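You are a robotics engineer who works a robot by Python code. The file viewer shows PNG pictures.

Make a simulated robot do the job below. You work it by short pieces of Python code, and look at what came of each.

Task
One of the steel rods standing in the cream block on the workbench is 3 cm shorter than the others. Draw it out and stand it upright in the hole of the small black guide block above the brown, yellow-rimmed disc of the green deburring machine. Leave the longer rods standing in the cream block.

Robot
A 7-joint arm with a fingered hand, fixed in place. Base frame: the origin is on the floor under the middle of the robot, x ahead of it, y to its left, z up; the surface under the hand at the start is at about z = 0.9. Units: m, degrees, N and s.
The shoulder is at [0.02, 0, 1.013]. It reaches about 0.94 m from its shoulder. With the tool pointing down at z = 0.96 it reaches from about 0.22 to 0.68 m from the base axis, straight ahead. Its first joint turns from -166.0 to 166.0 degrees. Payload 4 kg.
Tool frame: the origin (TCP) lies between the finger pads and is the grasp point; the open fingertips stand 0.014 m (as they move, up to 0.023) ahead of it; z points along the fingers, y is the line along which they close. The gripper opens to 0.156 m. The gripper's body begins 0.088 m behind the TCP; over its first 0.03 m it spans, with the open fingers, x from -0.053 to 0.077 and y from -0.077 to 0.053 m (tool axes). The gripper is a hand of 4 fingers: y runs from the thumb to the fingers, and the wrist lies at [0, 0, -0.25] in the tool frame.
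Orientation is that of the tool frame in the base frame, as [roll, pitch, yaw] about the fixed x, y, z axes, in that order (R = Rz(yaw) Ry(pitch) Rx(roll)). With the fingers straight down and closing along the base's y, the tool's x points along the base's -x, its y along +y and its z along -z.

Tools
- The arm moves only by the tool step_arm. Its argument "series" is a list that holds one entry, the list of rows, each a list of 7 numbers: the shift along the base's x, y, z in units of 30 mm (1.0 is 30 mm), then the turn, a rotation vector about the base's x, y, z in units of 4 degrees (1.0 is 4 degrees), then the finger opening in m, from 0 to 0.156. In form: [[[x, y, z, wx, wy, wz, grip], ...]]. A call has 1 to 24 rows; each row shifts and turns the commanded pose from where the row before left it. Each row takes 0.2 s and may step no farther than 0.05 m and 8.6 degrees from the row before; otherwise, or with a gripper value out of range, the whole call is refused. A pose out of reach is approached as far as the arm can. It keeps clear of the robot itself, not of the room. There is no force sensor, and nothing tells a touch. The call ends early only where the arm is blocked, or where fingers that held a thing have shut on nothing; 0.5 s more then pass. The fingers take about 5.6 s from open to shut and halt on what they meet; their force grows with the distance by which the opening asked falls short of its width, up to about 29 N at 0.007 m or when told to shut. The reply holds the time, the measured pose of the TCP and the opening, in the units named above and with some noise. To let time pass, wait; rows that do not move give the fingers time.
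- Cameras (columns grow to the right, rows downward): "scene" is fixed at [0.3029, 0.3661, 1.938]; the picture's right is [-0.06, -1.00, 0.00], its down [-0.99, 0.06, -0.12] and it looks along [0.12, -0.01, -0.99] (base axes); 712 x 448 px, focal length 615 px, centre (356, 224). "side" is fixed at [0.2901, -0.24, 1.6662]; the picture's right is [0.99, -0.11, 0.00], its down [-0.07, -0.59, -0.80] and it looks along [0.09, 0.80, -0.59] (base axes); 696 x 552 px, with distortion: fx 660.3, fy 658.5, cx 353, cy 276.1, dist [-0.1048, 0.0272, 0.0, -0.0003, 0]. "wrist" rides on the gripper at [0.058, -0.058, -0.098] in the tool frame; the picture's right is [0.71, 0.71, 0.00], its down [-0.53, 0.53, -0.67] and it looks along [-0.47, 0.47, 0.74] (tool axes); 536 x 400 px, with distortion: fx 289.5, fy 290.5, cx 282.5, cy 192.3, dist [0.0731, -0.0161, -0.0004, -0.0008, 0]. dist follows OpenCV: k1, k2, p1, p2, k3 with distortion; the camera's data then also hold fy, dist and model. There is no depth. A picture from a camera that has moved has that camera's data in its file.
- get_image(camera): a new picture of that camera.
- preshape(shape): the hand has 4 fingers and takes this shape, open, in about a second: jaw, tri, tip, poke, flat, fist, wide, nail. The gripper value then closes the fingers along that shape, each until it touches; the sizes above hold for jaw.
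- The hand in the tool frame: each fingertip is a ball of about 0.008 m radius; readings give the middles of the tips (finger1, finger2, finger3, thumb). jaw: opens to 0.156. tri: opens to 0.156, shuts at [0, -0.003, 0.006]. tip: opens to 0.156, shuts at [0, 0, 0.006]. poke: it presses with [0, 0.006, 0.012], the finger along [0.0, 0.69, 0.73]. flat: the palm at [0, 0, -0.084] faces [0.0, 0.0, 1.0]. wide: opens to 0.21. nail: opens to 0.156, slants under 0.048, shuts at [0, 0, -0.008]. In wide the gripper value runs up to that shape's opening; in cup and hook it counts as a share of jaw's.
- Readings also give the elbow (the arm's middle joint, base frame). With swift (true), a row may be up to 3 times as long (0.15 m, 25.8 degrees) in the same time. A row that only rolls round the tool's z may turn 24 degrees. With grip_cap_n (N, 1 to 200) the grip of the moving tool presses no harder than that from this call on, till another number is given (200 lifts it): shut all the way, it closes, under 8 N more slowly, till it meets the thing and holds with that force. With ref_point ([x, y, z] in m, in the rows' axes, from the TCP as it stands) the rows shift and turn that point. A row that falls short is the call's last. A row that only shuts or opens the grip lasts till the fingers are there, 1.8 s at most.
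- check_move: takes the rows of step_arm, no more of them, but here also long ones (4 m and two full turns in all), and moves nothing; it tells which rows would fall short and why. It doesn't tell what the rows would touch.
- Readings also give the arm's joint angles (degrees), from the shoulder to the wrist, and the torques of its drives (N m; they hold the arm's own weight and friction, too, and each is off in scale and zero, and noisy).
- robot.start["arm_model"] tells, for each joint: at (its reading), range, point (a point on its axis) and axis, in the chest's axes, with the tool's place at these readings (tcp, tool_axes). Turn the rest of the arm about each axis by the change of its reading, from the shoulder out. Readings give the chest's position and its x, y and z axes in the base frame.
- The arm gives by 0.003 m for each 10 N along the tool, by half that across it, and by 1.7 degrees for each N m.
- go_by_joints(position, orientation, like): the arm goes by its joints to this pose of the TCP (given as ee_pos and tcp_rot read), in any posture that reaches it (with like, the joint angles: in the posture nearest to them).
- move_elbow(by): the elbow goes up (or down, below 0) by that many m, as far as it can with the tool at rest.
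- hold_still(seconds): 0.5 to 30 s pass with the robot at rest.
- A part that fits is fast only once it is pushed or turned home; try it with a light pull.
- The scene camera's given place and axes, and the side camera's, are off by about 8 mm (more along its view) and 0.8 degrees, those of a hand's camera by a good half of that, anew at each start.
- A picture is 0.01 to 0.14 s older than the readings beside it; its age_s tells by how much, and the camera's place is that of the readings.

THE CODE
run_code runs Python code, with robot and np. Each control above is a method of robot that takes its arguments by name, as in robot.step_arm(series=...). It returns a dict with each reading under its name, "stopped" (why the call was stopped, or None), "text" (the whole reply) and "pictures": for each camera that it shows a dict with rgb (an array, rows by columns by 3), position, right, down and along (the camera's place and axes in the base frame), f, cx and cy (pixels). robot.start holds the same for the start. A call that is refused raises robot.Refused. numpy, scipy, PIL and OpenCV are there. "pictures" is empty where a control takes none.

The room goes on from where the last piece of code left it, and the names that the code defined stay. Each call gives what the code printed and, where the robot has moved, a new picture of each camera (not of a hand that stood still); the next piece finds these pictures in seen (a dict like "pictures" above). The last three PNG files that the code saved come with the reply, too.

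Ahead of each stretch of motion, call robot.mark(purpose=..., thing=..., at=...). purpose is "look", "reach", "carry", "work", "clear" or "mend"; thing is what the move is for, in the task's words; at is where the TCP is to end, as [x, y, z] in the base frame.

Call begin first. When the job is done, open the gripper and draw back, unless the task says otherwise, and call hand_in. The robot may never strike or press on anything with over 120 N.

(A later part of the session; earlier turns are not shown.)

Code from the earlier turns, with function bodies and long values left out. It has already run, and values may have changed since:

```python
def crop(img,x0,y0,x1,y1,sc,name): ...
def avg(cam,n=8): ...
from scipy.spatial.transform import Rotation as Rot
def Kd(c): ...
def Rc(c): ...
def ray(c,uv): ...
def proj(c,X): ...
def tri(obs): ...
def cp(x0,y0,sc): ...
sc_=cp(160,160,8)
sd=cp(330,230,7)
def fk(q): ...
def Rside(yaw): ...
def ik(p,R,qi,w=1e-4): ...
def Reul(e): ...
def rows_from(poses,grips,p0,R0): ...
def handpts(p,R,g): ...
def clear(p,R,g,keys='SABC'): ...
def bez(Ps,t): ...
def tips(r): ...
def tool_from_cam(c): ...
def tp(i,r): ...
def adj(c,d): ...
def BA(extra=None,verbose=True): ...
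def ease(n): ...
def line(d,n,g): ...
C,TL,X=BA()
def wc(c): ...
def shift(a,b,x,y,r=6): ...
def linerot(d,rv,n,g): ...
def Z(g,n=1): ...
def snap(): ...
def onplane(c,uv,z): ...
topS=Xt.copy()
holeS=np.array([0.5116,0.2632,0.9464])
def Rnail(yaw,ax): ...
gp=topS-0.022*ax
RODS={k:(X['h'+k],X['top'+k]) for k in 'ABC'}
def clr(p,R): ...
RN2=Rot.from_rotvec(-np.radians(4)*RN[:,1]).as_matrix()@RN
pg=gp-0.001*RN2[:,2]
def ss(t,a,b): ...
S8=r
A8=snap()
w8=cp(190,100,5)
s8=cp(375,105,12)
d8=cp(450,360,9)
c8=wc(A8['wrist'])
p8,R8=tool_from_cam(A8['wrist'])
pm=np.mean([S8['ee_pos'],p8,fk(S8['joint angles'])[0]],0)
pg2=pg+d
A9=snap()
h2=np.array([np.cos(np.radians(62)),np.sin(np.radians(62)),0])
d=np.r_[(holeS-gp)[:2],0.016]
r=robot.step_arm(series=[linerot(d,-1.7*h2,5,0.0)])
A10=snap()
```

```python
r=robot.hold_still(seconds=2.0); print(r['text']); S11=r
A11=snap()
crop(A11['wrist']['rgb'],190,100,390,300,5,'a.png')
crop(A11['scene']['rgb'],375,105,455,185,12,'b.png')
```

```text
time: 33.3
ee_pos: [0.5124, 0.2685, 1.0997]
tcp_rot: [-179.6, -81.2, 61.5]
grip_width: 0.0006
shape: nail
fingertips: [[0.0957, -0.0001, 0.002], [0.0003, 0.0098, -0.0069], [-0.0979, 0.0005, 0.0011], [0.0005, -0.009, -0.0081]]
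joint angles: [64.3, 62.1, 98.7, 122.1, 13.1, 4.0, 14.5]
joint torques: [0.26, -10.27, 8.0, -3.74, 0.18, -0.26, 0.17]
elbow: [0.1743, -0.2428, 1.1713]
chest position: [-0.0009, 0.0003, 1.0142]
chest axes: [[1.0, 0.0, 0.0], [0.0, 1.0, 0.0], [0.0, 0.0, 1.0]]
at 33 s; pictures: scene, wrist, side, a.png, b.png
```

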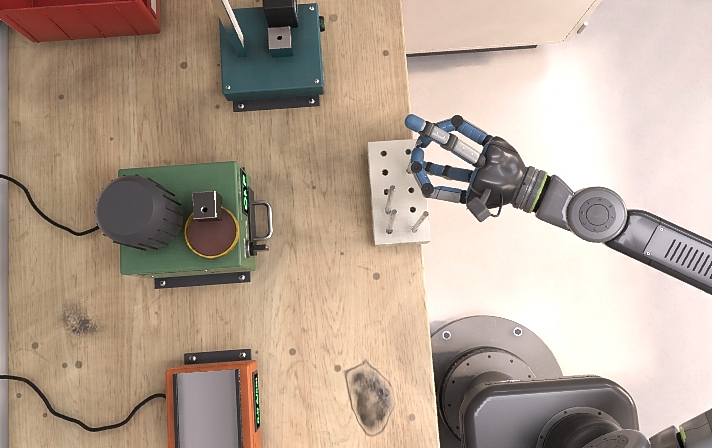

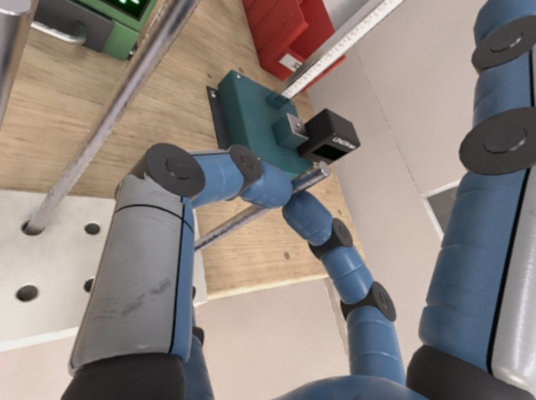

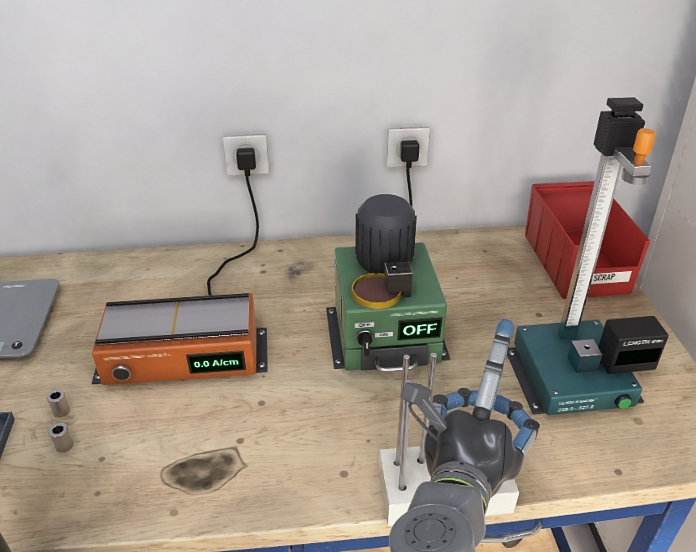

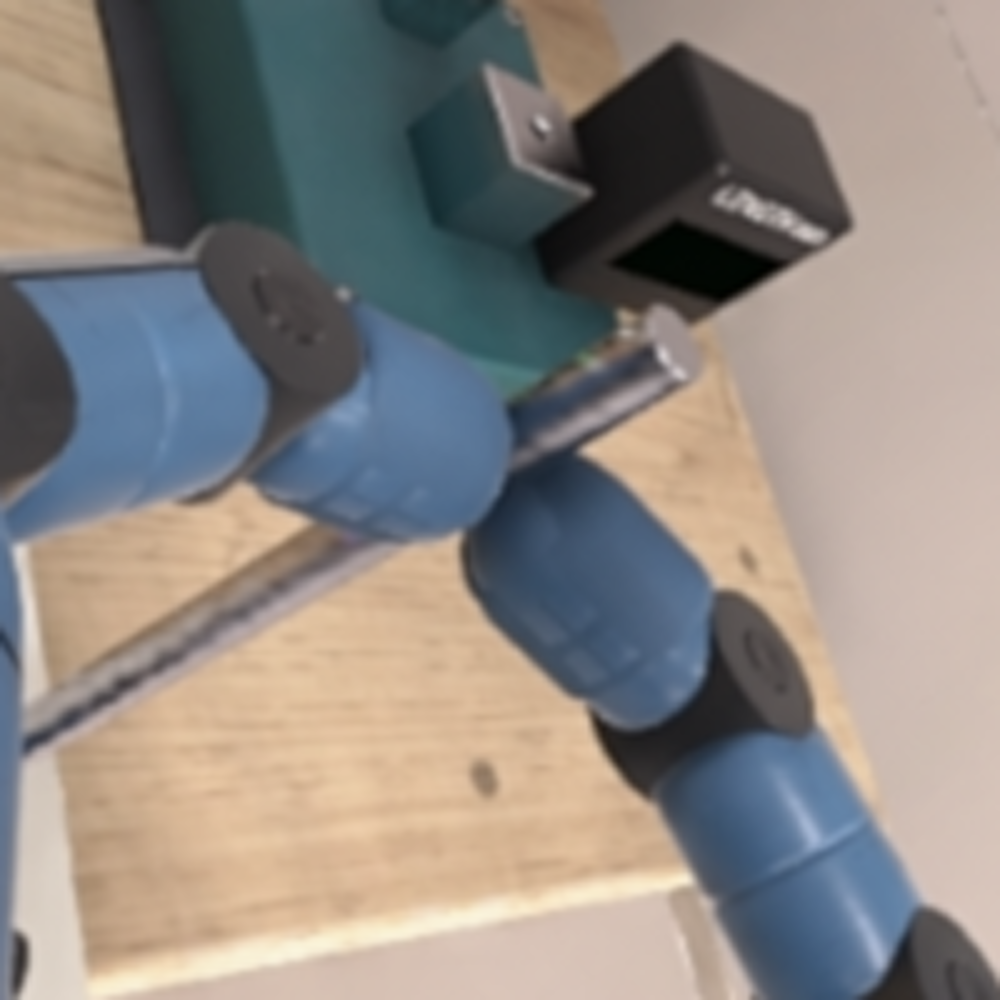

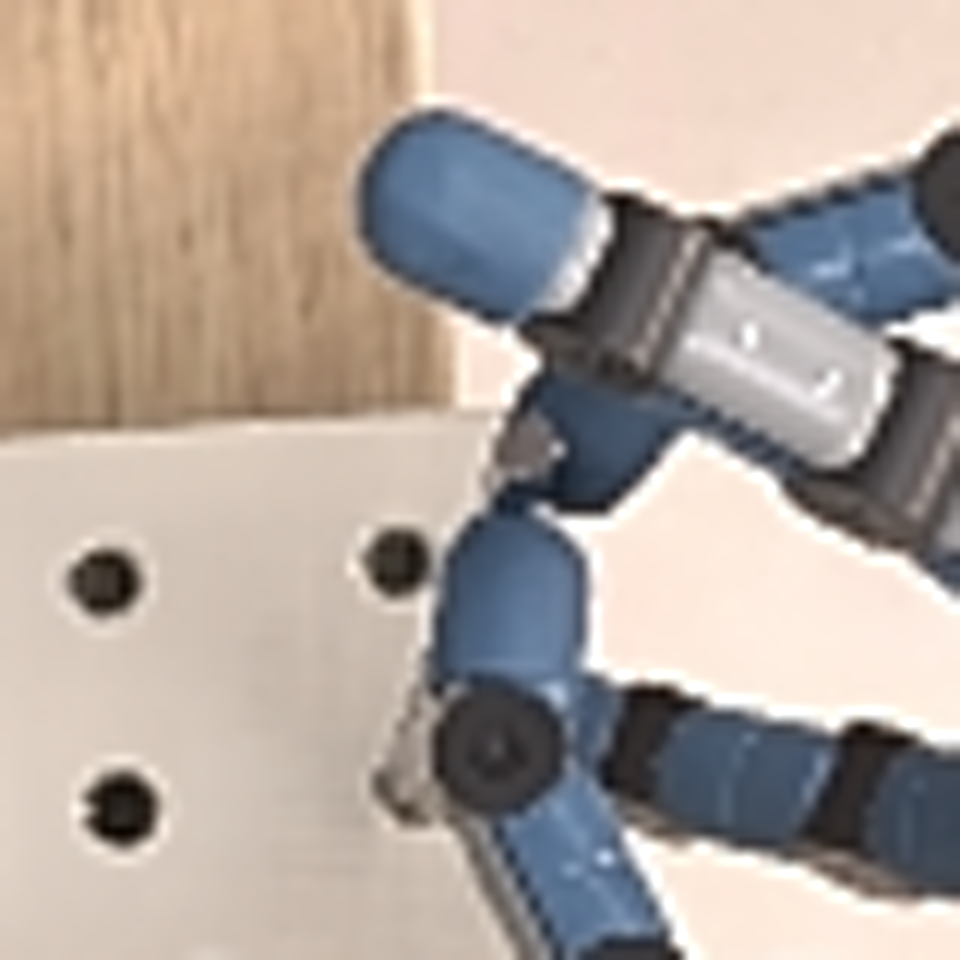

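```python
pcmd=np.array([0.5134389,0.26669793,1.10117988]); Rcmd=Rot.from_rotvec(np.radians(-1.7)*h2).as_matrix()@RN2
d=np.array([0,0,0.07])
robot.mark(purpose="carry",thing="short steel rod",at=[float(x) for x in pcmd+d])
rows=[[0,0,z/0.03,0,0,0,0.0] for z in [0.004,0.007,0.008,0.008,0.009,0.011,0.011,0.008,0.004]]
r=robot.step_arm(series=[rows]); print(r['text']); S12=r; pcmd=pcmd+d
A12=snap()
print(pcmd,tool_from_cam(A12['wrist'])[0],fk(r['joint angles'])[0])
crop(A12['wrist']['rgb'],190,100,390,300,5,'a.png')
crop(A12['scene']['rgb'],375,105,455,185,12,'b.png')
crop(A12['side']['rgb'],420,330,560,500,6,'c.png')
```

```text
time: 35.4
ee_pos: [0.5146, 0.2655, 1.1718]
tcp_rot: [-179.8, -81.2, 61.7]
grip_width: 0.0006
shape: nail
fingertips: [[0.0957, -0.0001, 0.002], [0.0003, 0.0098, -0.0069], [-0.0971, -0.0001, 0.0018], [0.0005, -0.009, -0.0081]]
joint angles: [67.8, 52.7, 104.8, 116.4, 17.7, 10.7, 20.6]
joint torques: [0.57, -8.73, 7.39, -5.45, 0.4, -0.34, 0.2]
elbow: [0.1493, -0.2204, 1.2174]
joints allow a turn about the tool's z of: [200.0, -270.0]
chest position: [-0.0009, 0.0003, 1.0142]
chest axes: [[1.0, 0.0, 0.0], [0.0, 1.0, 0.0], [0.0, 0.0, 1.0]]
[0.5134389  0.26669793 1.17117988] [0.51387228 0.26588584 1.17081781] [0.5138675  0.2662476  1.17136642]
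at 35 s; pictures: scene, wrist, side, a.png, b.png, c.png
```

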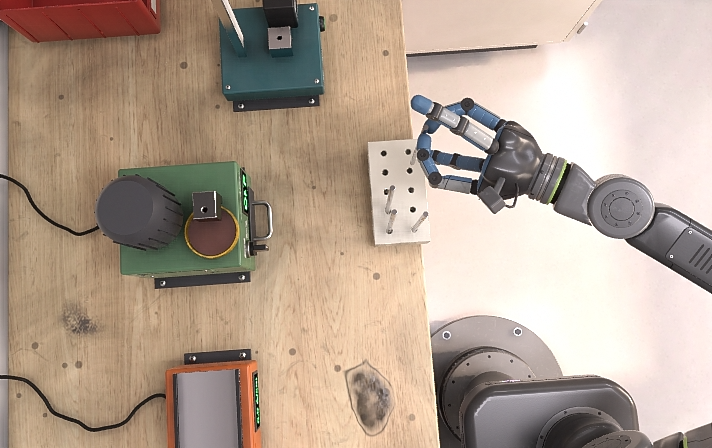

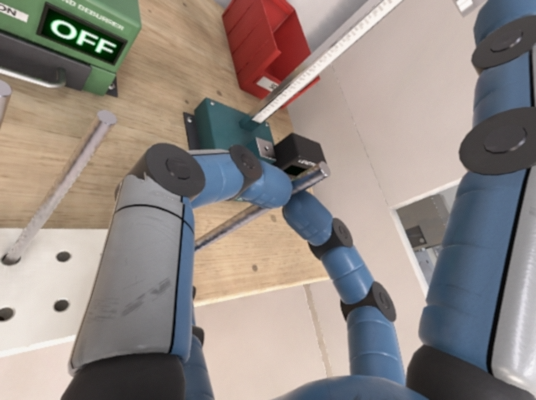

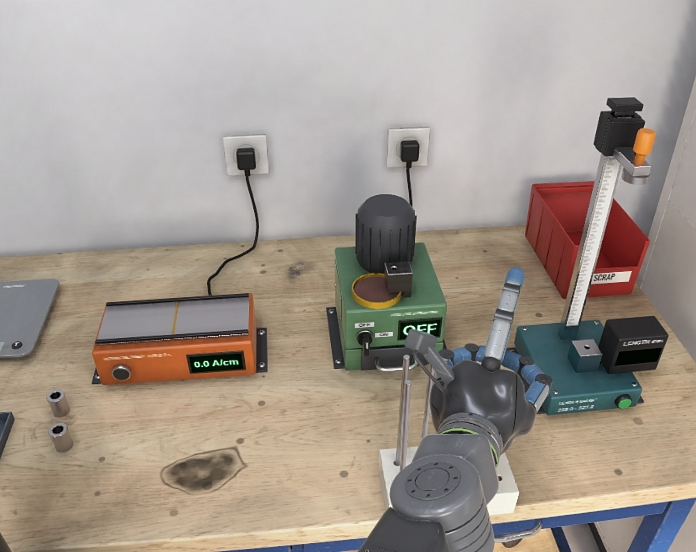

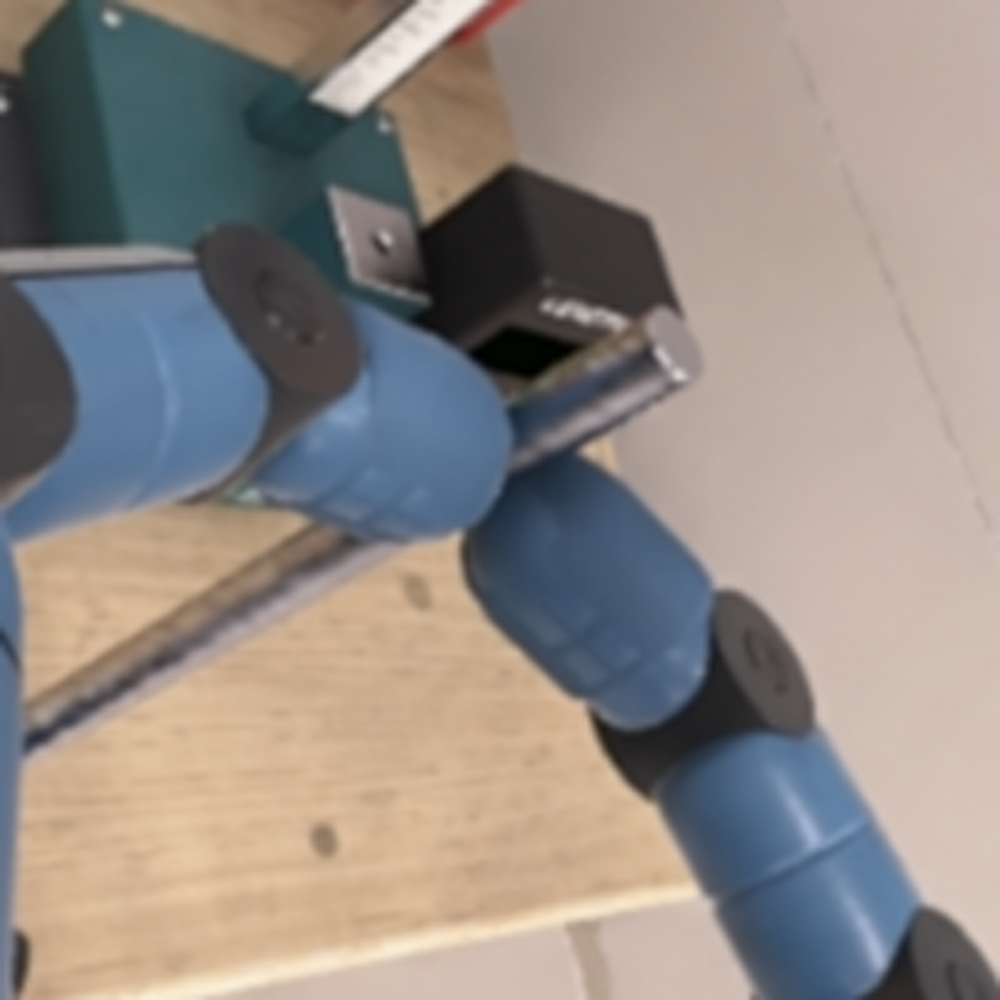

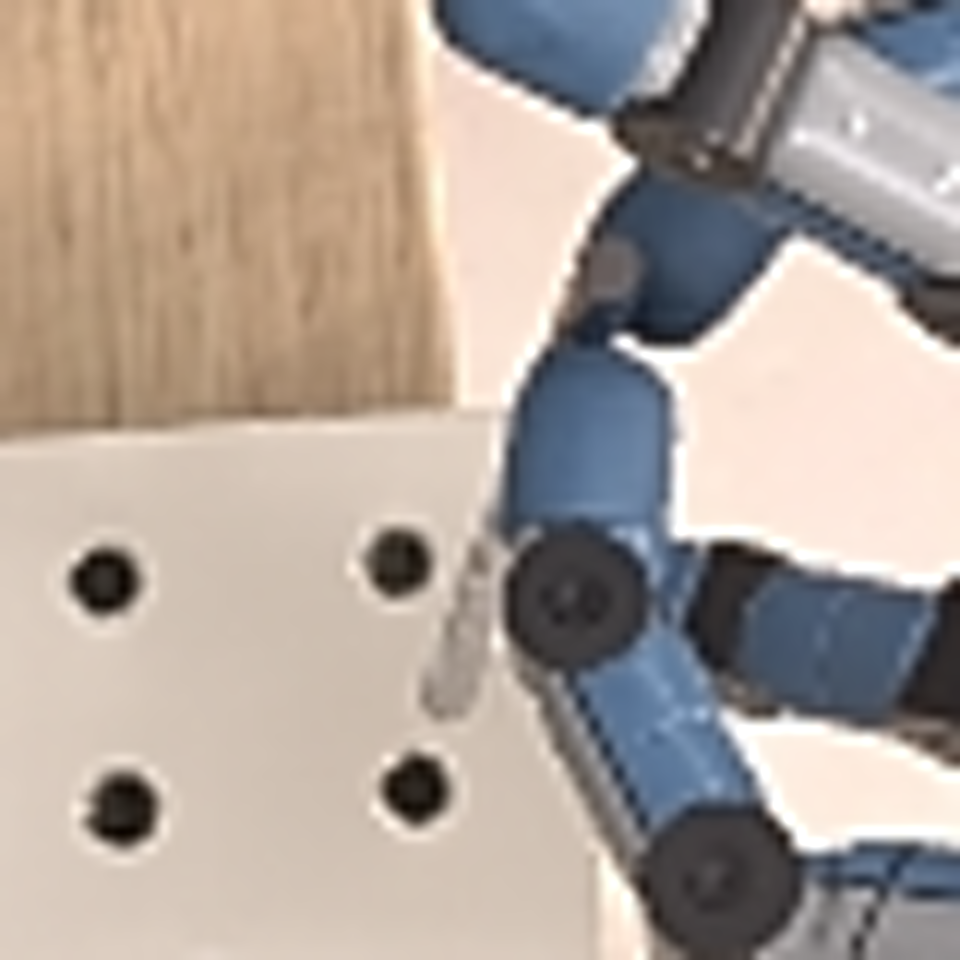

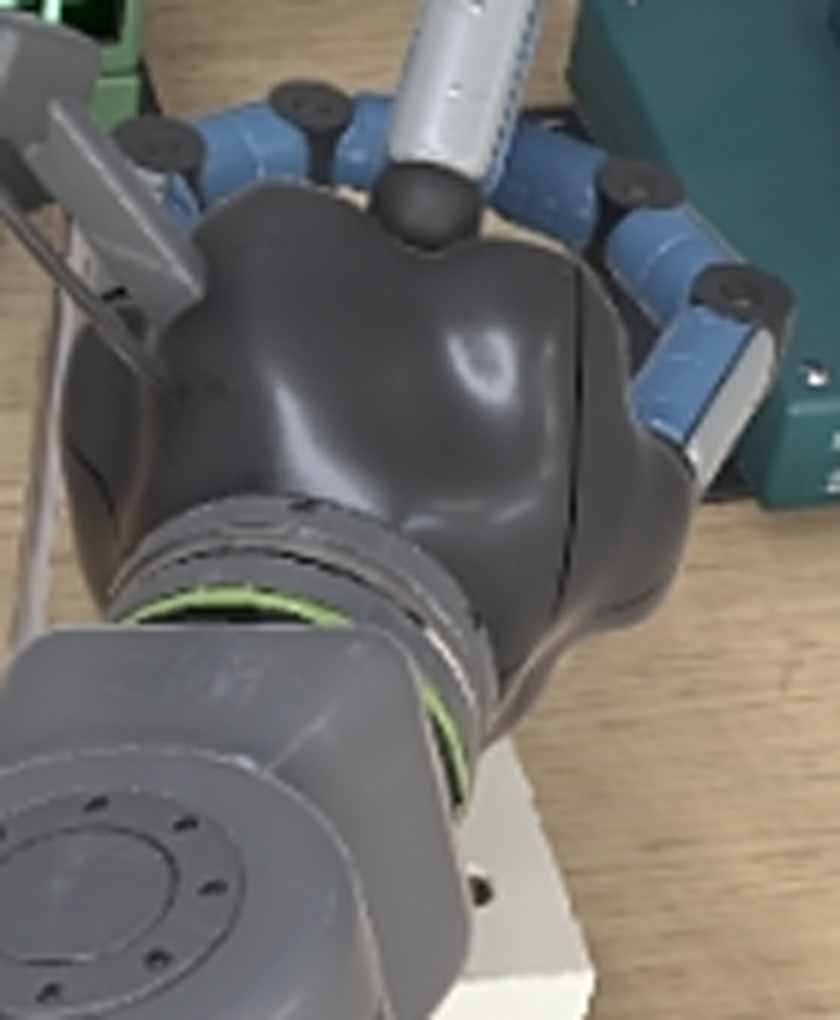

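```python
c12=wc(A12['wrist']); p12,R12=tool_from_cam(A12['wrist'])
pm=np.mean([S12['ee_pos'],p12,fk(S12['joint angles'])[0]],0)
Xt,e=tri([(C['scene'],s8(611,266)),(c12,w8(673,343))]); print(Xt,e,R12.T@(Xt-pm))
Xt=onplane(C['scene'],s8(611,266),pm[2]+0.0228); print(Xt,R12.T@(Xt-pm))
for L in [0.19,0.1966,0.2,0.205]:
    Xb=onplane(C['scene'],s8(447,693),Xt[2]-L); print(L,Xb,R12.T@(Xb-pm))
    pr=(proj(c12,np.array([Xt+(Xb-Xt)*k for k in [0,0.3,0.5,0.55,0.6]]))-[190,100])*5; print(np.round(pr).tolist())
Xb=onplane(C['scene'],s8(447,693),Xt[2]-0.1966)
bt=R12.T@(Xb-pm); tt=R12.T@(Xt-pm)
G=X['G'].copy(); G[2]=1.0775
# visibility of hole from scene camera vs yaw
def capsules():
    L=[]
    for sgn in (1,-1):
        ch=[(0,sgn*0.038,-0.085),(0,sgn*0.044,-0.038),(0,sgn*0.027,-0.015),(0,sgn*0.009,-0.008)]
        L+=[(a,b,0.0105) for a,b in zip(ch[:-1],ch[1:])]
        L+=[((sgn*0.038,0,-0.085),(sgn*0.097,0,0.002),0.0095)]
    L+=[((0,0,-0.125),(0,0,-0.25),0.05)]
    return L
def vis(cam,pt,p,R):
    o=cam['position'];v=(o-pt)/np.linalg.norm(o-pt);m=9
    for a,b,rad in capsules():
        Q=(np.array(a)+(np.array(b)-a)*np.linspace(0,1,30)[:,None])@R.T+p-pt
        m=min(m,np.linalg.norm(Q-np.outer(Q@v,v),axis=1).min()-rad)
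    return round(m,4)
q=np.array(S12['joint angles'])
for yw in [62,50,40,35,30,27,24,20,10,0,-15]:
    R=Rot.from_rotvec([0,0,np.radians(yw-62)]).as_matrix()@Rcmd; p=G+[0,0,0.012]-R@bt
    q,e=ik(p,R,q,1e-3)
    print(yw,np.round(p,3),vis(C['scene'],G,p,R),vis(C['scene'],G+[0,0,.012],p,R),vis(C['side'],G,p,R),np.round(q),round(e,4))
```

```text
[0.51343075 0.26423471 1.19336226] [array([ 0.1, -0.1]), array([-0.4, -0.3])] [ 0.02148576  0.00015221 -0.00519708]
[0.51308434 0.26452527 1.19412808] [ 0.02225608 -0.00029129 -0.00522593]
0.19 [0.51190564 0.26401152 1.00412808] [-0.16556154 -0.00087988  0.02351171]
[[675.0, 333.0], [257.0, 584.0], [62.0, 701.0], [20.0, 726.0], [-19.0, 749.0]]
0.1966 [0.5133691  0.26328127 0.99752808] [-0.17207076  0.0007621   0.02459286]
[[675.0, 333.0], [249.0, 593.0], [53.0, 712.0], [11.0, 738.0], [-28.0, 762.0]]
0.2 [0.514123   0.26290509 0.99412808] [-0.175424    0.00160797  0.02514982]
[[675.0, 333.0], [245.0, 597.0], [49.0, 718.0], [7.0, 744.0], [-33.0, 768.0]]
0.205 [0.51523168 0.26235187 0.98912808] [-0.18035523  0.00285189  0.02596887]
[[675.0, 333.0], [239.0, 604.0], [42.0, 726.0], [0.0, 752.0], [-39.0, 777.0]]
62 [0.45  0.57  1.263] -0.0062 -0.0068 0.0373 [-3. 19. 57. 87. 29.  2. 44.] 0.0
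50 [0.45  0.57  1.263] -0.0062 -0.0065 0.0588 [-10.  18.  55.  88.  80. -16.  -2.] 0.0
40 [0.451 0.57  1.263] -0.0009 -0.0019 0.0596 [-17.  20.  54.  86.  79. -31.  -1.] 0.0
35 [0.451 0.57  1.263] 0.0015 0.0001 0.06 [-21.  21.  53.  84.  79. -39.  -0.] 0.0
30 [0.451 0.57  1.263] 0.0037 0.002 0.0605 [-26.  24.  52.  81.  78. -47.  -1.] 0.0
27 [0.451 0.57  1.263] 0.0044 0.0031 0.0608 [-28.  25.  51.  79.  78. -51.  -1.] 0.0
24 [0.451 0.57  1.263] 0.0021 0.0038 0.0611 [-31.  27.  50.  77.  78. -56.  -1.] 0.0
20 [0.451 0.57  1.263] -0.0008 0.001 0.0615 [-35.  29.  49.  73.  77. -61.  -1.] 0.0
10 [0.452 0.569 1.263] -0.0071 -0.005 0.0626 [-44.  36.  46.  62.  75. -74.  -3.] 0.0
0 [0.452 0.569 1.263] -0.007 -0.0079 0.0637 [-54.  44.  42.  46.  72. -84.  -8.] 0.0
-15 [0.452 0.568 1.263] 0.0057 0.0042 0.0653 [-69.  61.  32.  12.  69. -91. -18.] 0.0209
at 35 s; pictures: none, as the robot has not moved
```

```python
def Ry(yw): return Rot.from_rotvec([0,0,np.radians(yw-62)]).as_matrix()@Rcmd
pH=G+[0,0,0.012]-Ry(27)@bt
n=20; T=ease(n)
ps=[(bez([pcmd,[0.517,0.29,1.27],[0.485,0.50,1.30],pH],t),Ry(62-35*ss(t,0.25,1.0))) for t in T]
q=np.array(S12['joint angles'])
def clr2(p,R):
    out=9
    for a,b,rad in capsules()+[(tuple(tt),tuple(bt),0.0035)]:
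        Q=(np.array(a)+(np.array(b)-a)*np.linspace(0,1,30)[:,None])@R.T+p
        for k in 'ABC':
            u,v=RODS[k]; out=min(out,np.linalg.norm(Q[:,None]-(u+(v-u)*np.linspace(0,1,40)[:,None])[None],axis=2).min()-rad-0.0035)
    return round(out,3)
ext=[(pH-[0,0,0.055],Ry(27)),(pH-[0.06,0.03,0.03],Ry(27))]
for p,R in ps+ext:
    q,e=ik(p,R,q,1e-3); print(np.round(p,3),np.round(q),round(e,4),np.round(fk(q)[2][3],2),clr2(p,R),np.round(p+R@bt,3))
print(robot.check_move(series=[rows_from(ps+ext,[0]*22,pcmd,Rcmd)])['text'])
```

```text
[0.514 0.267 1.173] [ 68.  52. 105. 116.  18.  11.  21.] 0.0 [ 0.15 -0.22  1.22] 0.048 [0.513 0.265 1.   ]
[0.514 0.269 1.179] [ 68.  52. 105. 116.  18.  11.  21.] 0.0 [ 0.15 -0.22  1.22] 0.052 [0.513 0.267 1.006]
[0.514 0.273 1.188] [ 68.  50. 106. 114.  19.  12.  22.] 0.0 [ 0.15 -0.21  1.23] 0.058 [0.513 0.271 1.015]
[0.513 0.28  1.2  ] [ 67.  48. 106. 113.  19.  12.  23.] 0.0 [ 0.15 -0.2   1.24] 0.056 [0.513 0.277 1.026]
[0.513 0.29  1.212] [ 66.  46. 107. 111.  20.  13.  25.] 0.0 [ 0.14 -0.19  1.25] 0.05 [0.512 0.288 1.039]
[0.511 0.305 1.226] [ 65.  44. 107. 110.  21.  13.  26.] 0.0 [ 0.14 -0.18  1.26] 0.042 [0.511 0.302 1.052]
[0.509 0.324 1.238] [ 63.  41. 107. 108.  22.  12.  28.] 0.0 [ 0.15 -0.16  1.27] 0.037 [0.508 0.321 1.065]
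[0.505 0.346 1.25 ] [ 61.  36. 106. 106.  24.  10.  31.] 0.0 [ 0.14 -0.14  1.28] 0.04 [0.505 0.344 1.076]
[0.501 0.373 1.26 ] [ 59.  30. 106. 105.  27.   6.  34.] 0.0 [ 0.13 -0.11  1.3 ] 0.054 [0.501 0.37  1.086]
[0.496 0.401 1.268] [ 58.  21. 105. 104.  31.   2.  38.] 0.0 [ 0.11 -0.07  1.32] 0.076 [0.495 0.399 1.094]
[0.491 0.43  1.274] [ 57.  10. 104. 102.  36.  -1.  44.] 0.0 [ 0.08 -0.02  1.34] 0.101 [0.49  0.428 1.1  ]
[0.485 0.458 1.277] [ 56.  -3. 100.  99.  43.  -1.  50.] 0.0 [0.04 0.04 1.34] 0.121 [0.484 0.456 1.103]
[0.479 0.485 1.278] [ 57. -17.  96.  95.  49.   3.  58.] 0.0 [-0.    0.1   1.32] 0.14 [0.477 0.483 1.105]
[0.473 0.508 1.278] [ 59. -31.  91.  91.  52.   8.  69.] 0.0 [-0.04  0.17  1.29] 0.159 [0.471 0.506 1.104]
[0.467 0.528 1.276] [ 61. -42.  86.  87.  54.  14.  79.] 0.0 [-0.05  0.21  1.26] 0.177 [0.465 0.526 1.102]
[0.462 0.544 1.273] [ 63. -49.  84.  83.  54.  18.  86.] 0.0 [-0.06  0.23  1.23] 0.19 [0.46  0.542 1.099]
[0.457 0.556 1.269] [ 64. -53.  82.  81.  53.  21.  91.] 0.0 [-0.06  0.25  1.21] 0.2 [0.456 0.554 1.095]
[0.454 0.564 1.266] [ 65. -56.  81.  80.  53.  22.  94.] 0.0 [-0.06  0.26  1.2 ] 0.206 [0.452 0.562 1.092]
[0.452 0.568 1.264] [ 65. -57.  81.  79.  53.  23.  95.] 0.0 [-0.06  0.26  1.2 ] 0.21 [0.45  0.566 1.09 ]
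[0.451 0.57  1.263] [ 65. -57.  81.  79.  53.  23.  95.] 0.0 [-0.06  0.26  1.2 ] 0.211 [0.449 0.568 1.09 ]
[0.451 0.57  1.208] [ 63. -58.  85.  86.  55.  15.  93.] 0.0 [-0.07  0.26  1.19] 0.185 [0.449 0.568 1.034]
[0.391 0.54  1.233] [ 50. -58.  76.  95.  53.  18.  94.] 0.0 [-0.13  0.23  1.19] 0.194 [0.389 0.538 1.06 ]
every row is in reach
fingertips at the last pose, as now bent (base frame): [[0.406, 0.548, 1.327], [0.389, 0.529, 1.235], [0.38, 0.534, 1.137], [0.38, 0.545, 1.235]]
at 35 s; pictures: scene, wrist, side
```

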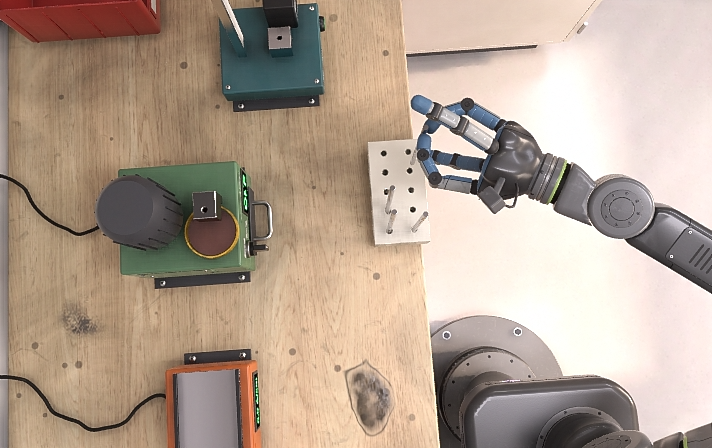

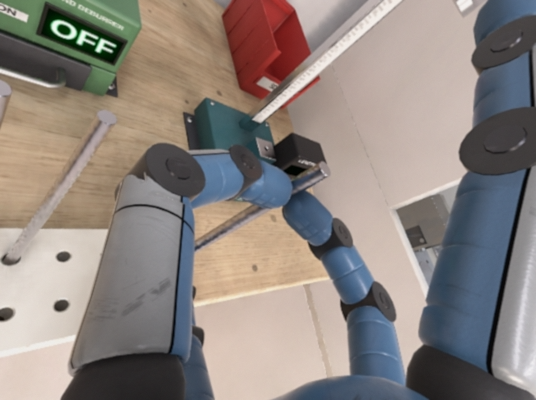

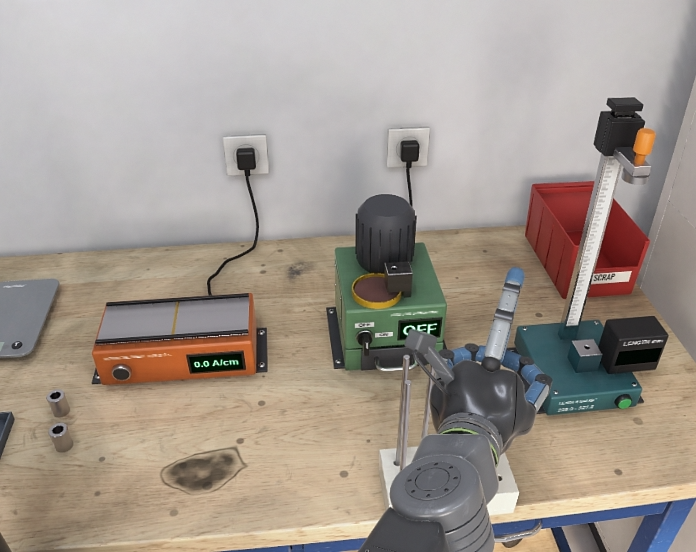

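```python
n=24; T=ease(n)
ps=[(bez([pcmd,[0.519,0.29,1.27],[0.485,0.50,1.30],pH],t),Ry(62-35*ss(t,0.15,1.0))) for t in T]
rows=rows_from(ps,[0]*n,pcmd,Rcmd)
ck=robot.check_move(series=[rows])['text']; print(ck)
if ck.startswith('every'):
    robot.mark(purpose="carry",thing="short steel rod",at=[float(x) for x in pH])
    r=robot.step_arm(series=[rows]); print(r['text']); S13=r; pcmd=pH.copy(); Rc27=Ry(27)
    A13=snap()
    print(pcmd,tool_from_cam(A13['wrist'])[0],fk(r['joint angles'])[0])
    crop(A13['wrist']['rgb'],190,100,390,300,5,'a.png')
    crop(A13['scene']['rgb'],150,165,230,245,12,'b.png')
    crop(A13['side']['rgb'],360,220,430,300,12,'c.png')
```

```text
every row is in reach
fingertips at the last pose, as now bent (base frame): [[0.466, 0.578, 1.357], [0.449, 0.559, 1.264], [0.44, 0.564, 1.167], [0.44, 0.575, 1.265]]
time: 41.0
ee_pos: [0.4513, 0.5695, 1.2636]
tcp_rot: [180.0, -81.0, 27.3]
grip_width: 0.0005
shape: nail
fingertips: [[0.0957, -0.0001, 0.002], [0.0003, 0.0098, -0.0069], [-0.0971, -0.0001, 0.0018], [0.0005, -0.009, -0.0081]]
joint angles: [85.3, -22.0, 140.2, 78.8, 112.0, -28.4, -4.3]
joint torques: [-0.33, 14.16, -3.78, -7.77, -0.58, 0.24, 0.22]
elbow: [0.0357, 0.1503, 1.3045]
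joints allow a turn about the tool's z of: [0.0, -170.0]
chest position: [-0.0009, 0.0003, 1.0142]
chest axes: [[1.0, 0.0, 0.0], [0.0, 1.0, 0.0], [0.0, 0.0, 1.0]]
[0.45120481 0.56973577 1.26330383] [0.44980534 0.56921373 1.26253717] [0.45136338 0.56955331 1.26424987]
at 41 s; pictures: scene, wrist, side, a.png, b.png, c.png
```

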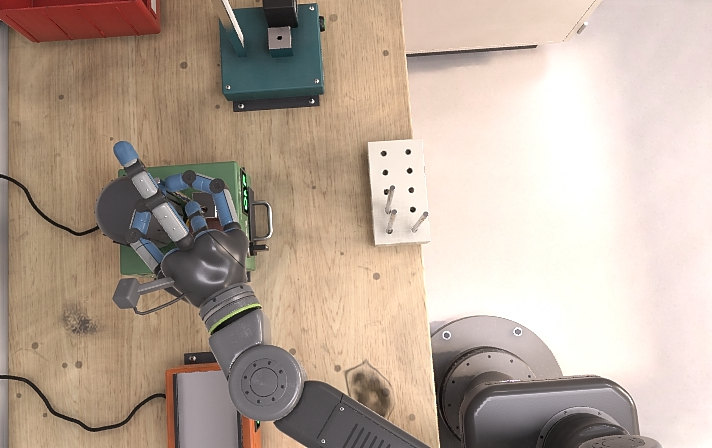

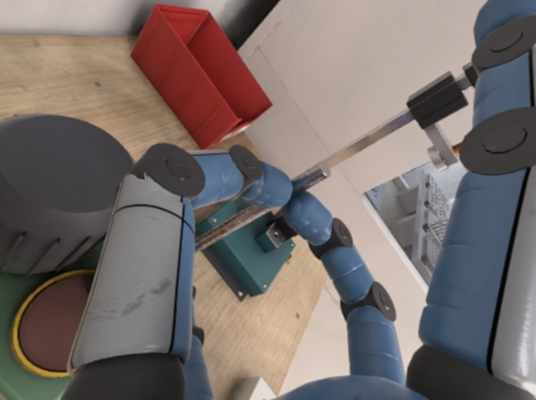

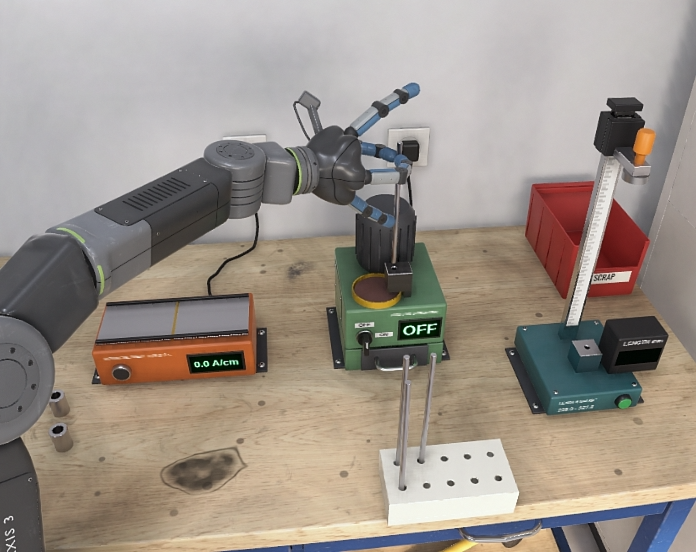

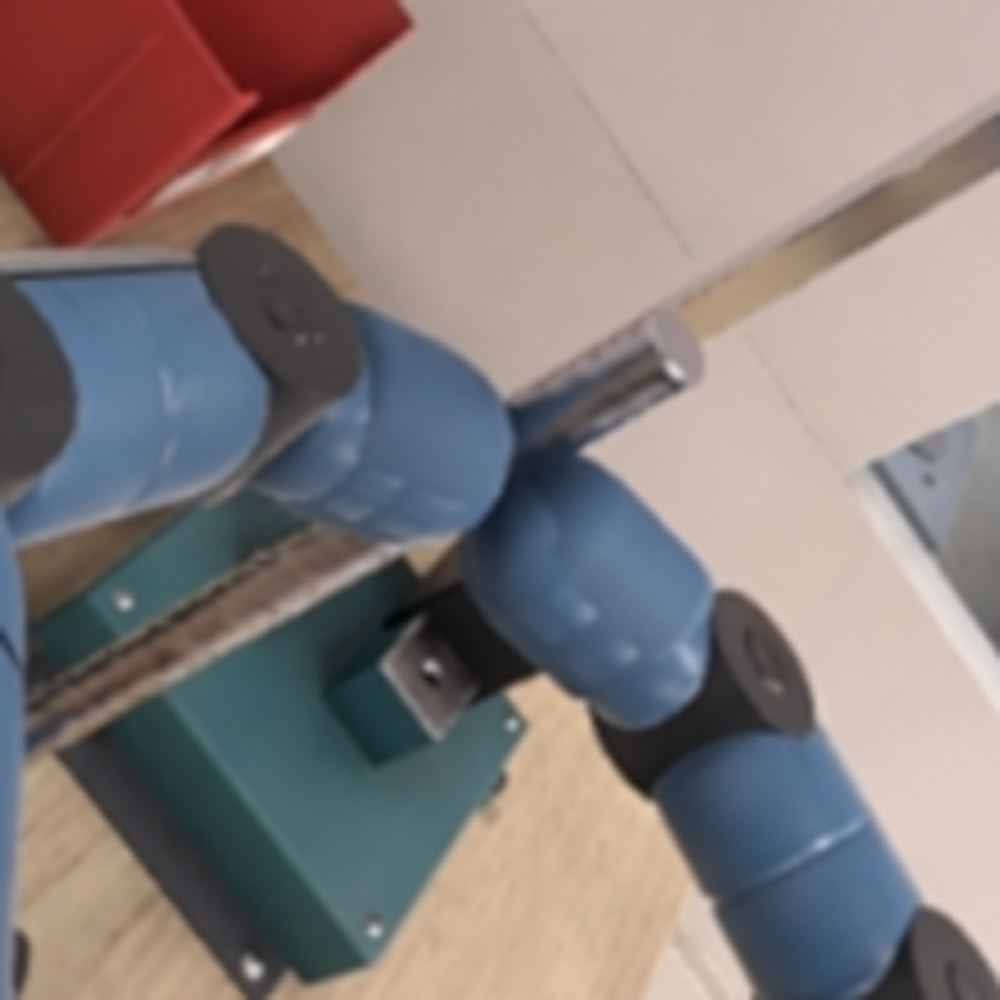

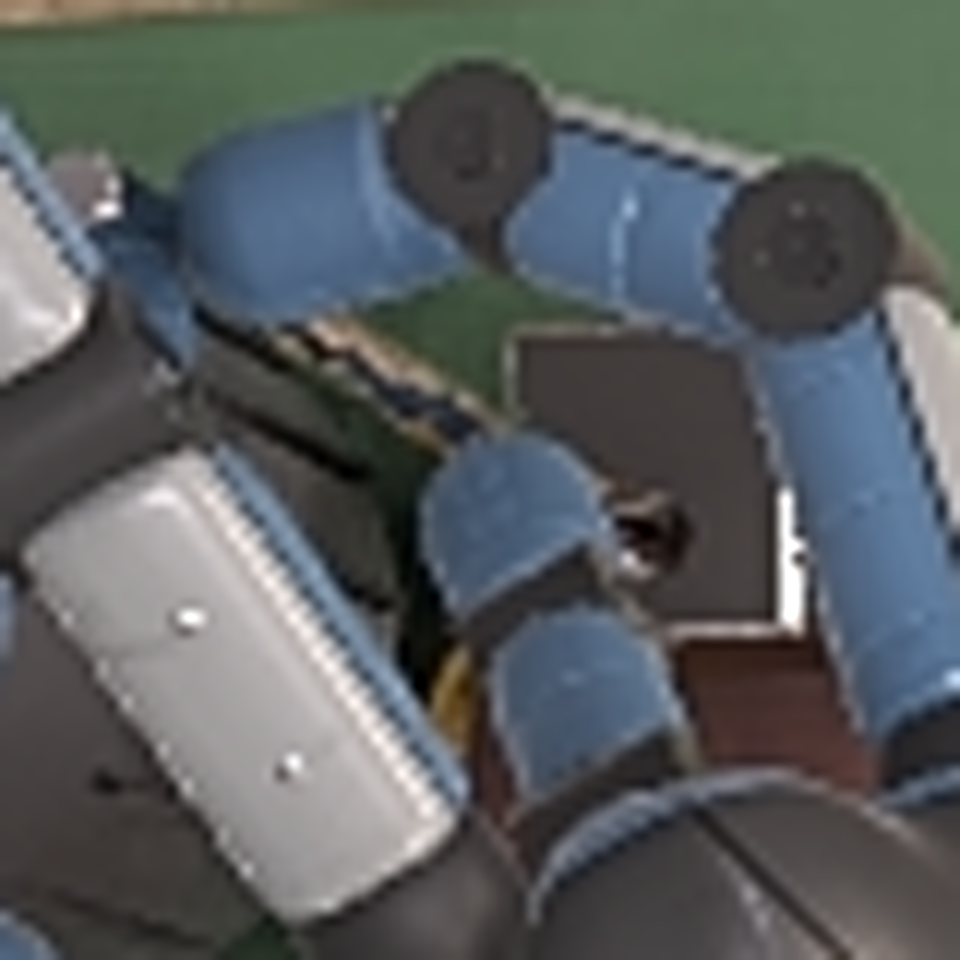

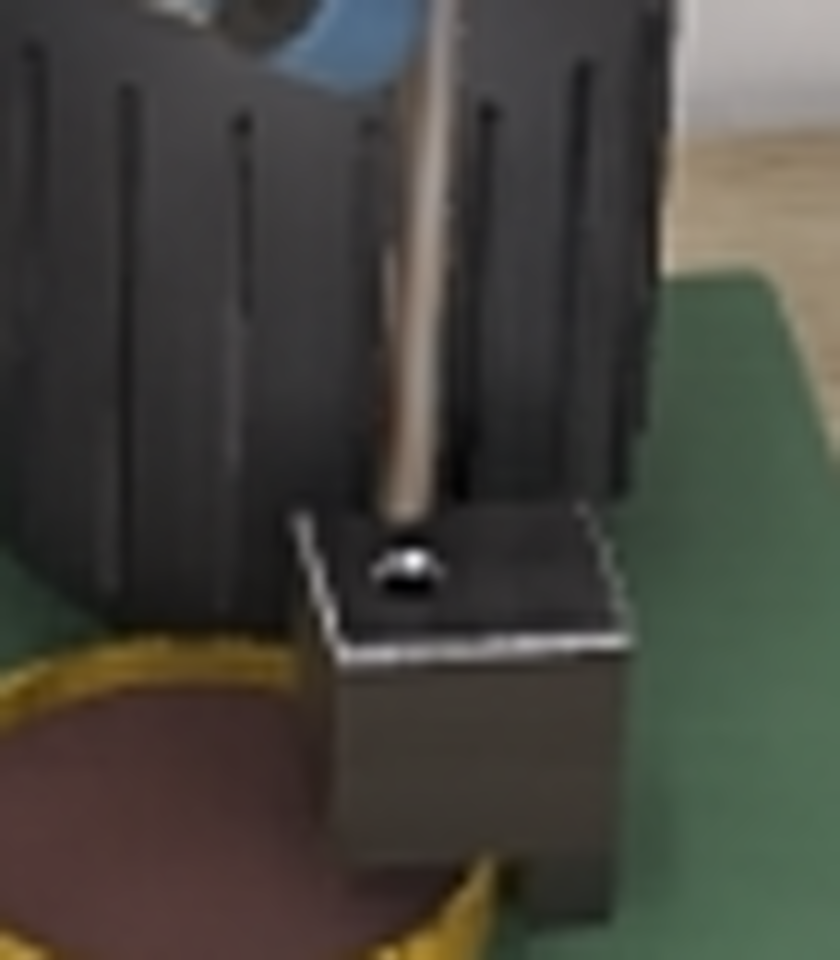

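```python
s13=cp(150,165,12); d13=cp(360,220,12)
def pair(a,b,x0,y0,x1,y1,sc,name,gain=1):
    A=a['f64'][y0:y1,x0:x1];Bb=b['f64'][y0:y1,x0:x1]
    im=np.clip(np.hstack([A*gain,Bb*gain,128+1.5*(Bb-A)]),0,255).astype(np.uint8); crop(im,0,0,im.shape[1],im.shape[0],sc,name)
pair(A12['scene'],A13['scene'],190,196,218,222,20,'a.png',1.5)
pair(A12['side'],A13['side'],380,235,408,278,20,'b.png',1.5)
crop(A13['side']['rgb'],345,130,435,280,7,'c.png')
```

```text
at 41 s; pictures: a.png, b.png, c.png
```

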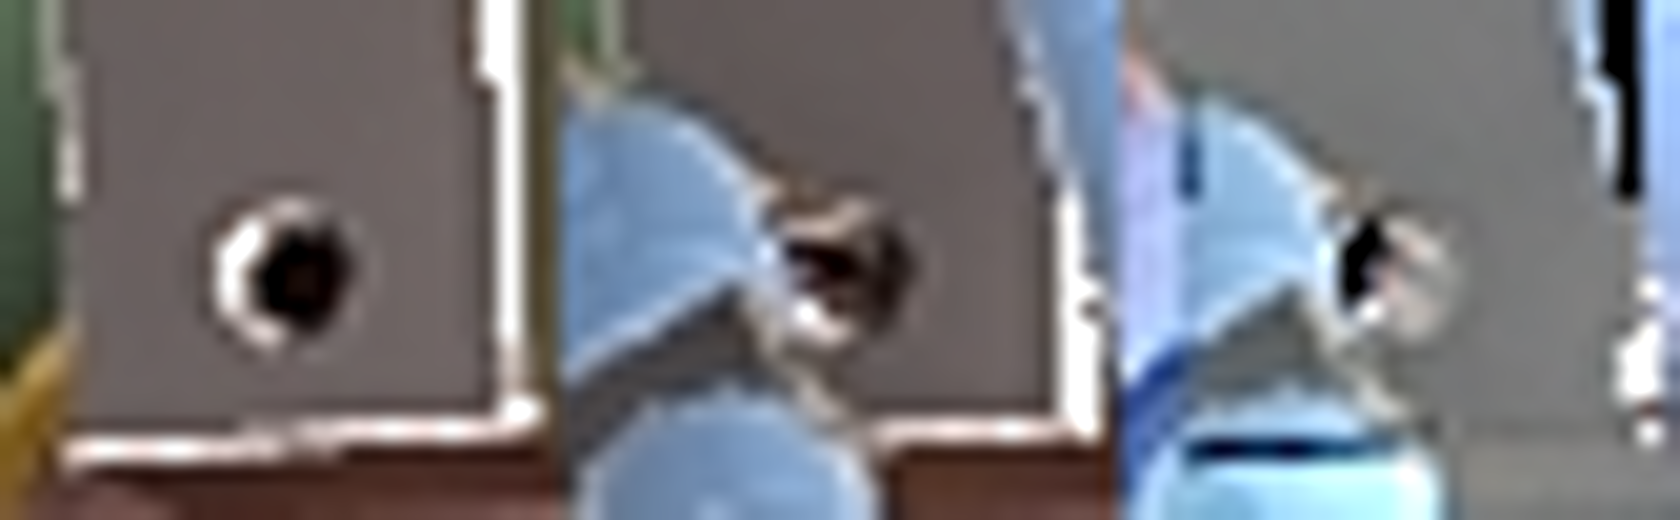

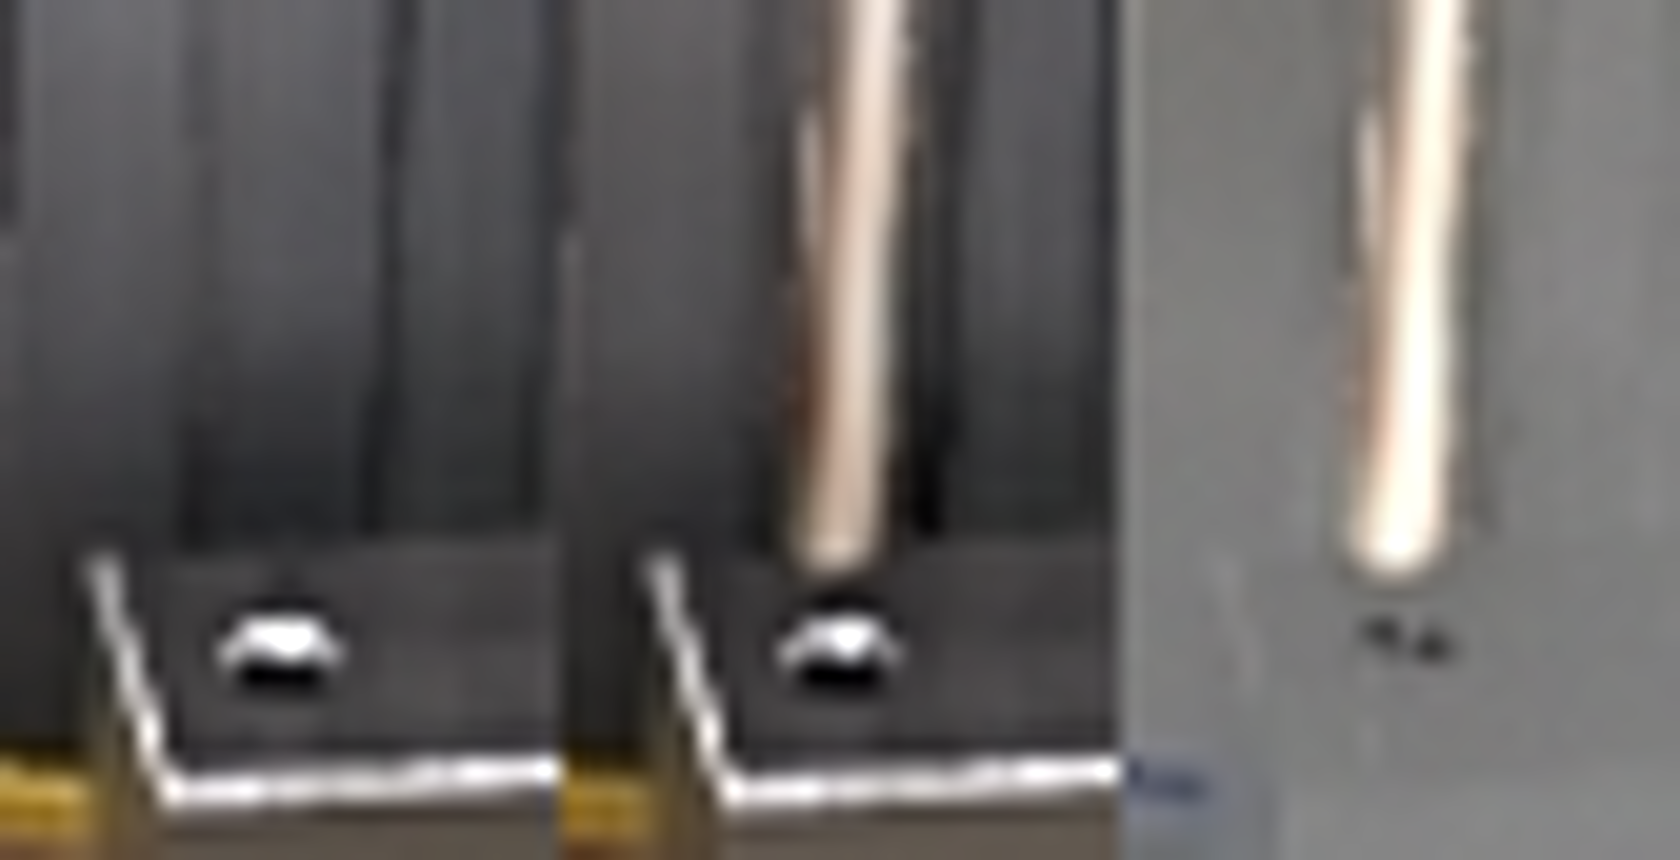

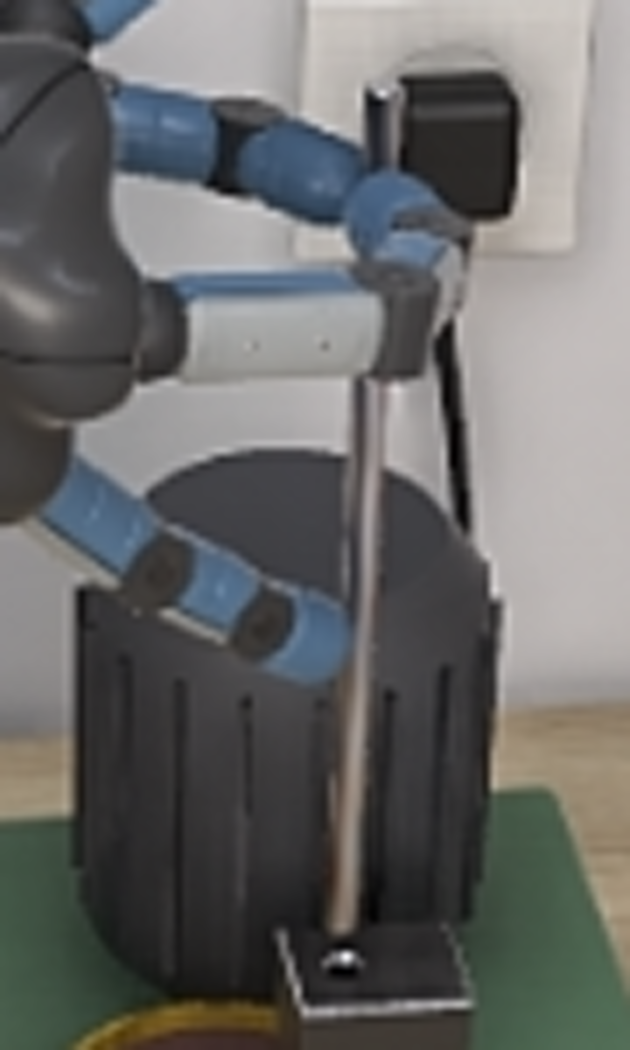

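```python
sx=cp(190,196,20); dx=cp(380,235,20); dy=cp(345,130,7)
Gh,e=tri([(C['scene'],sx(285,272)),(C['side'],dx(281,655))]); print('hole',Gh,e)
E,e=tri([(C['scene'],sx(272,272)),(C['side'],dx(275,554))]); print('end',E,e,E-Gh)
Tp,e=tri([(C['scene'],s13(85,185)),(C['side'],dy(384,84))]); print('top',Tp,e,Tp-E)
print('model',pcmd+Rc27@bt,pcmd+Rc27@tt)
print((proj(C['scene'],np.array([Tp+(E-Tp)*k for k in [0.35,0.45,0.55,0.65]]))-[150,165])*12)
# disc height
D,e=tri([(C['scene'],sc_(413,575)),(C['side'],sd(328,414))]); print('disc',D,e)
```

```text
hole [0.44957462 0.56802924 1.0782969 ] [array([-0. ,  0.1]), array([ 0.1, -0. ])]
end [0.44814305 0.56638421 1.08896629] [array([ 0. , -0.1]), array([-0.1,  0. ])] [-0.00143157 -0.00164503  0.01066939]
top [0.44944917 0.56698862 1.2879278 ] [array([ 0., -0.]), array([-0.,  0.])] [0.00130612 0.00060441 0.19896151]
model [0.44945071 0.56803628 1.0895    ] [0.44954406 0.56920999 1.28610062]
[[315.07462929 328.84919473]
 [372.94159317 365.08773609]
 [427.8100218  399.44847817]
 [479.90709519 432.0736899 ]]
disc [0.42318577 0.5678901  1.03926264] [array([ 0. , -0.3]), array([-0.3,  0. ])]
at 41 s; pictures: none, as the robot has not moved
```

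```python
d=np.array([0.0013,0.0014,-0.0085])
robot.mark(purpose="carry",thing="short steel rod",at=[float(x) for x in pcmd+[0.0013,0.0014,-0.05]])
r=robot.step_arm(series=[line(d,3,0.0)+Z(0.0)]); print(r['text']); S14=r; pcmd=pcmd+d
A14=snap()
print(pcmd,tool_from_cam(A14['wrist'])[0],fk(r['joint angles'])[0])
pair(A12['scene'],A14['scene'],190,196,218,222,20,'a.png',1.5)
pair(A12['side'],A14['side'],380,235,408,278,20,'b.png',1.5)
crop(A14['scene']['rgb'],150,165,230,245,12,'c.png')
```

```text
time: 42.0
ee_pos: [0.4544, 0.5705, 1.2562]
tcp_rot: [-179.9, -81.0, 27.2]
grip_width: 0.0005
shape: nail
fingertips: [[0.0957, -0.0001, 0.002], [0.0003, 0.0098, -0.0069], [-0.0971, -0.0001, 0.0018], [0.0005, -0.009, -0.0081]]
joint angles: [84.8, -22.7, 139.3, 79.6, 110.9, -27.7, -2.3]
joint torques: [-0.12, 14.38, -3.73, -7.84, -0.61, 0.21, 0.22]
elbow: [0.0314, 0.1537, 1.3036]
joints allow a turn about the tool's z of: [10.0, -170.0]
chest position: [-0.0009, 0.0003, 1.0142]
chest axes: [[1.0, 0.0, 0.0], [0.0, 1.0, 0.0], [0.0, 0.0, 1.0]]
[0.45250481 0.57113577 1.25480383] [0.4525896  0.57046452 1.25493971] [0.45306446 0.57074745 1.25517521]
at 42 s; pictures: scene, wrist, side, a.png, b.png, c.png
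```

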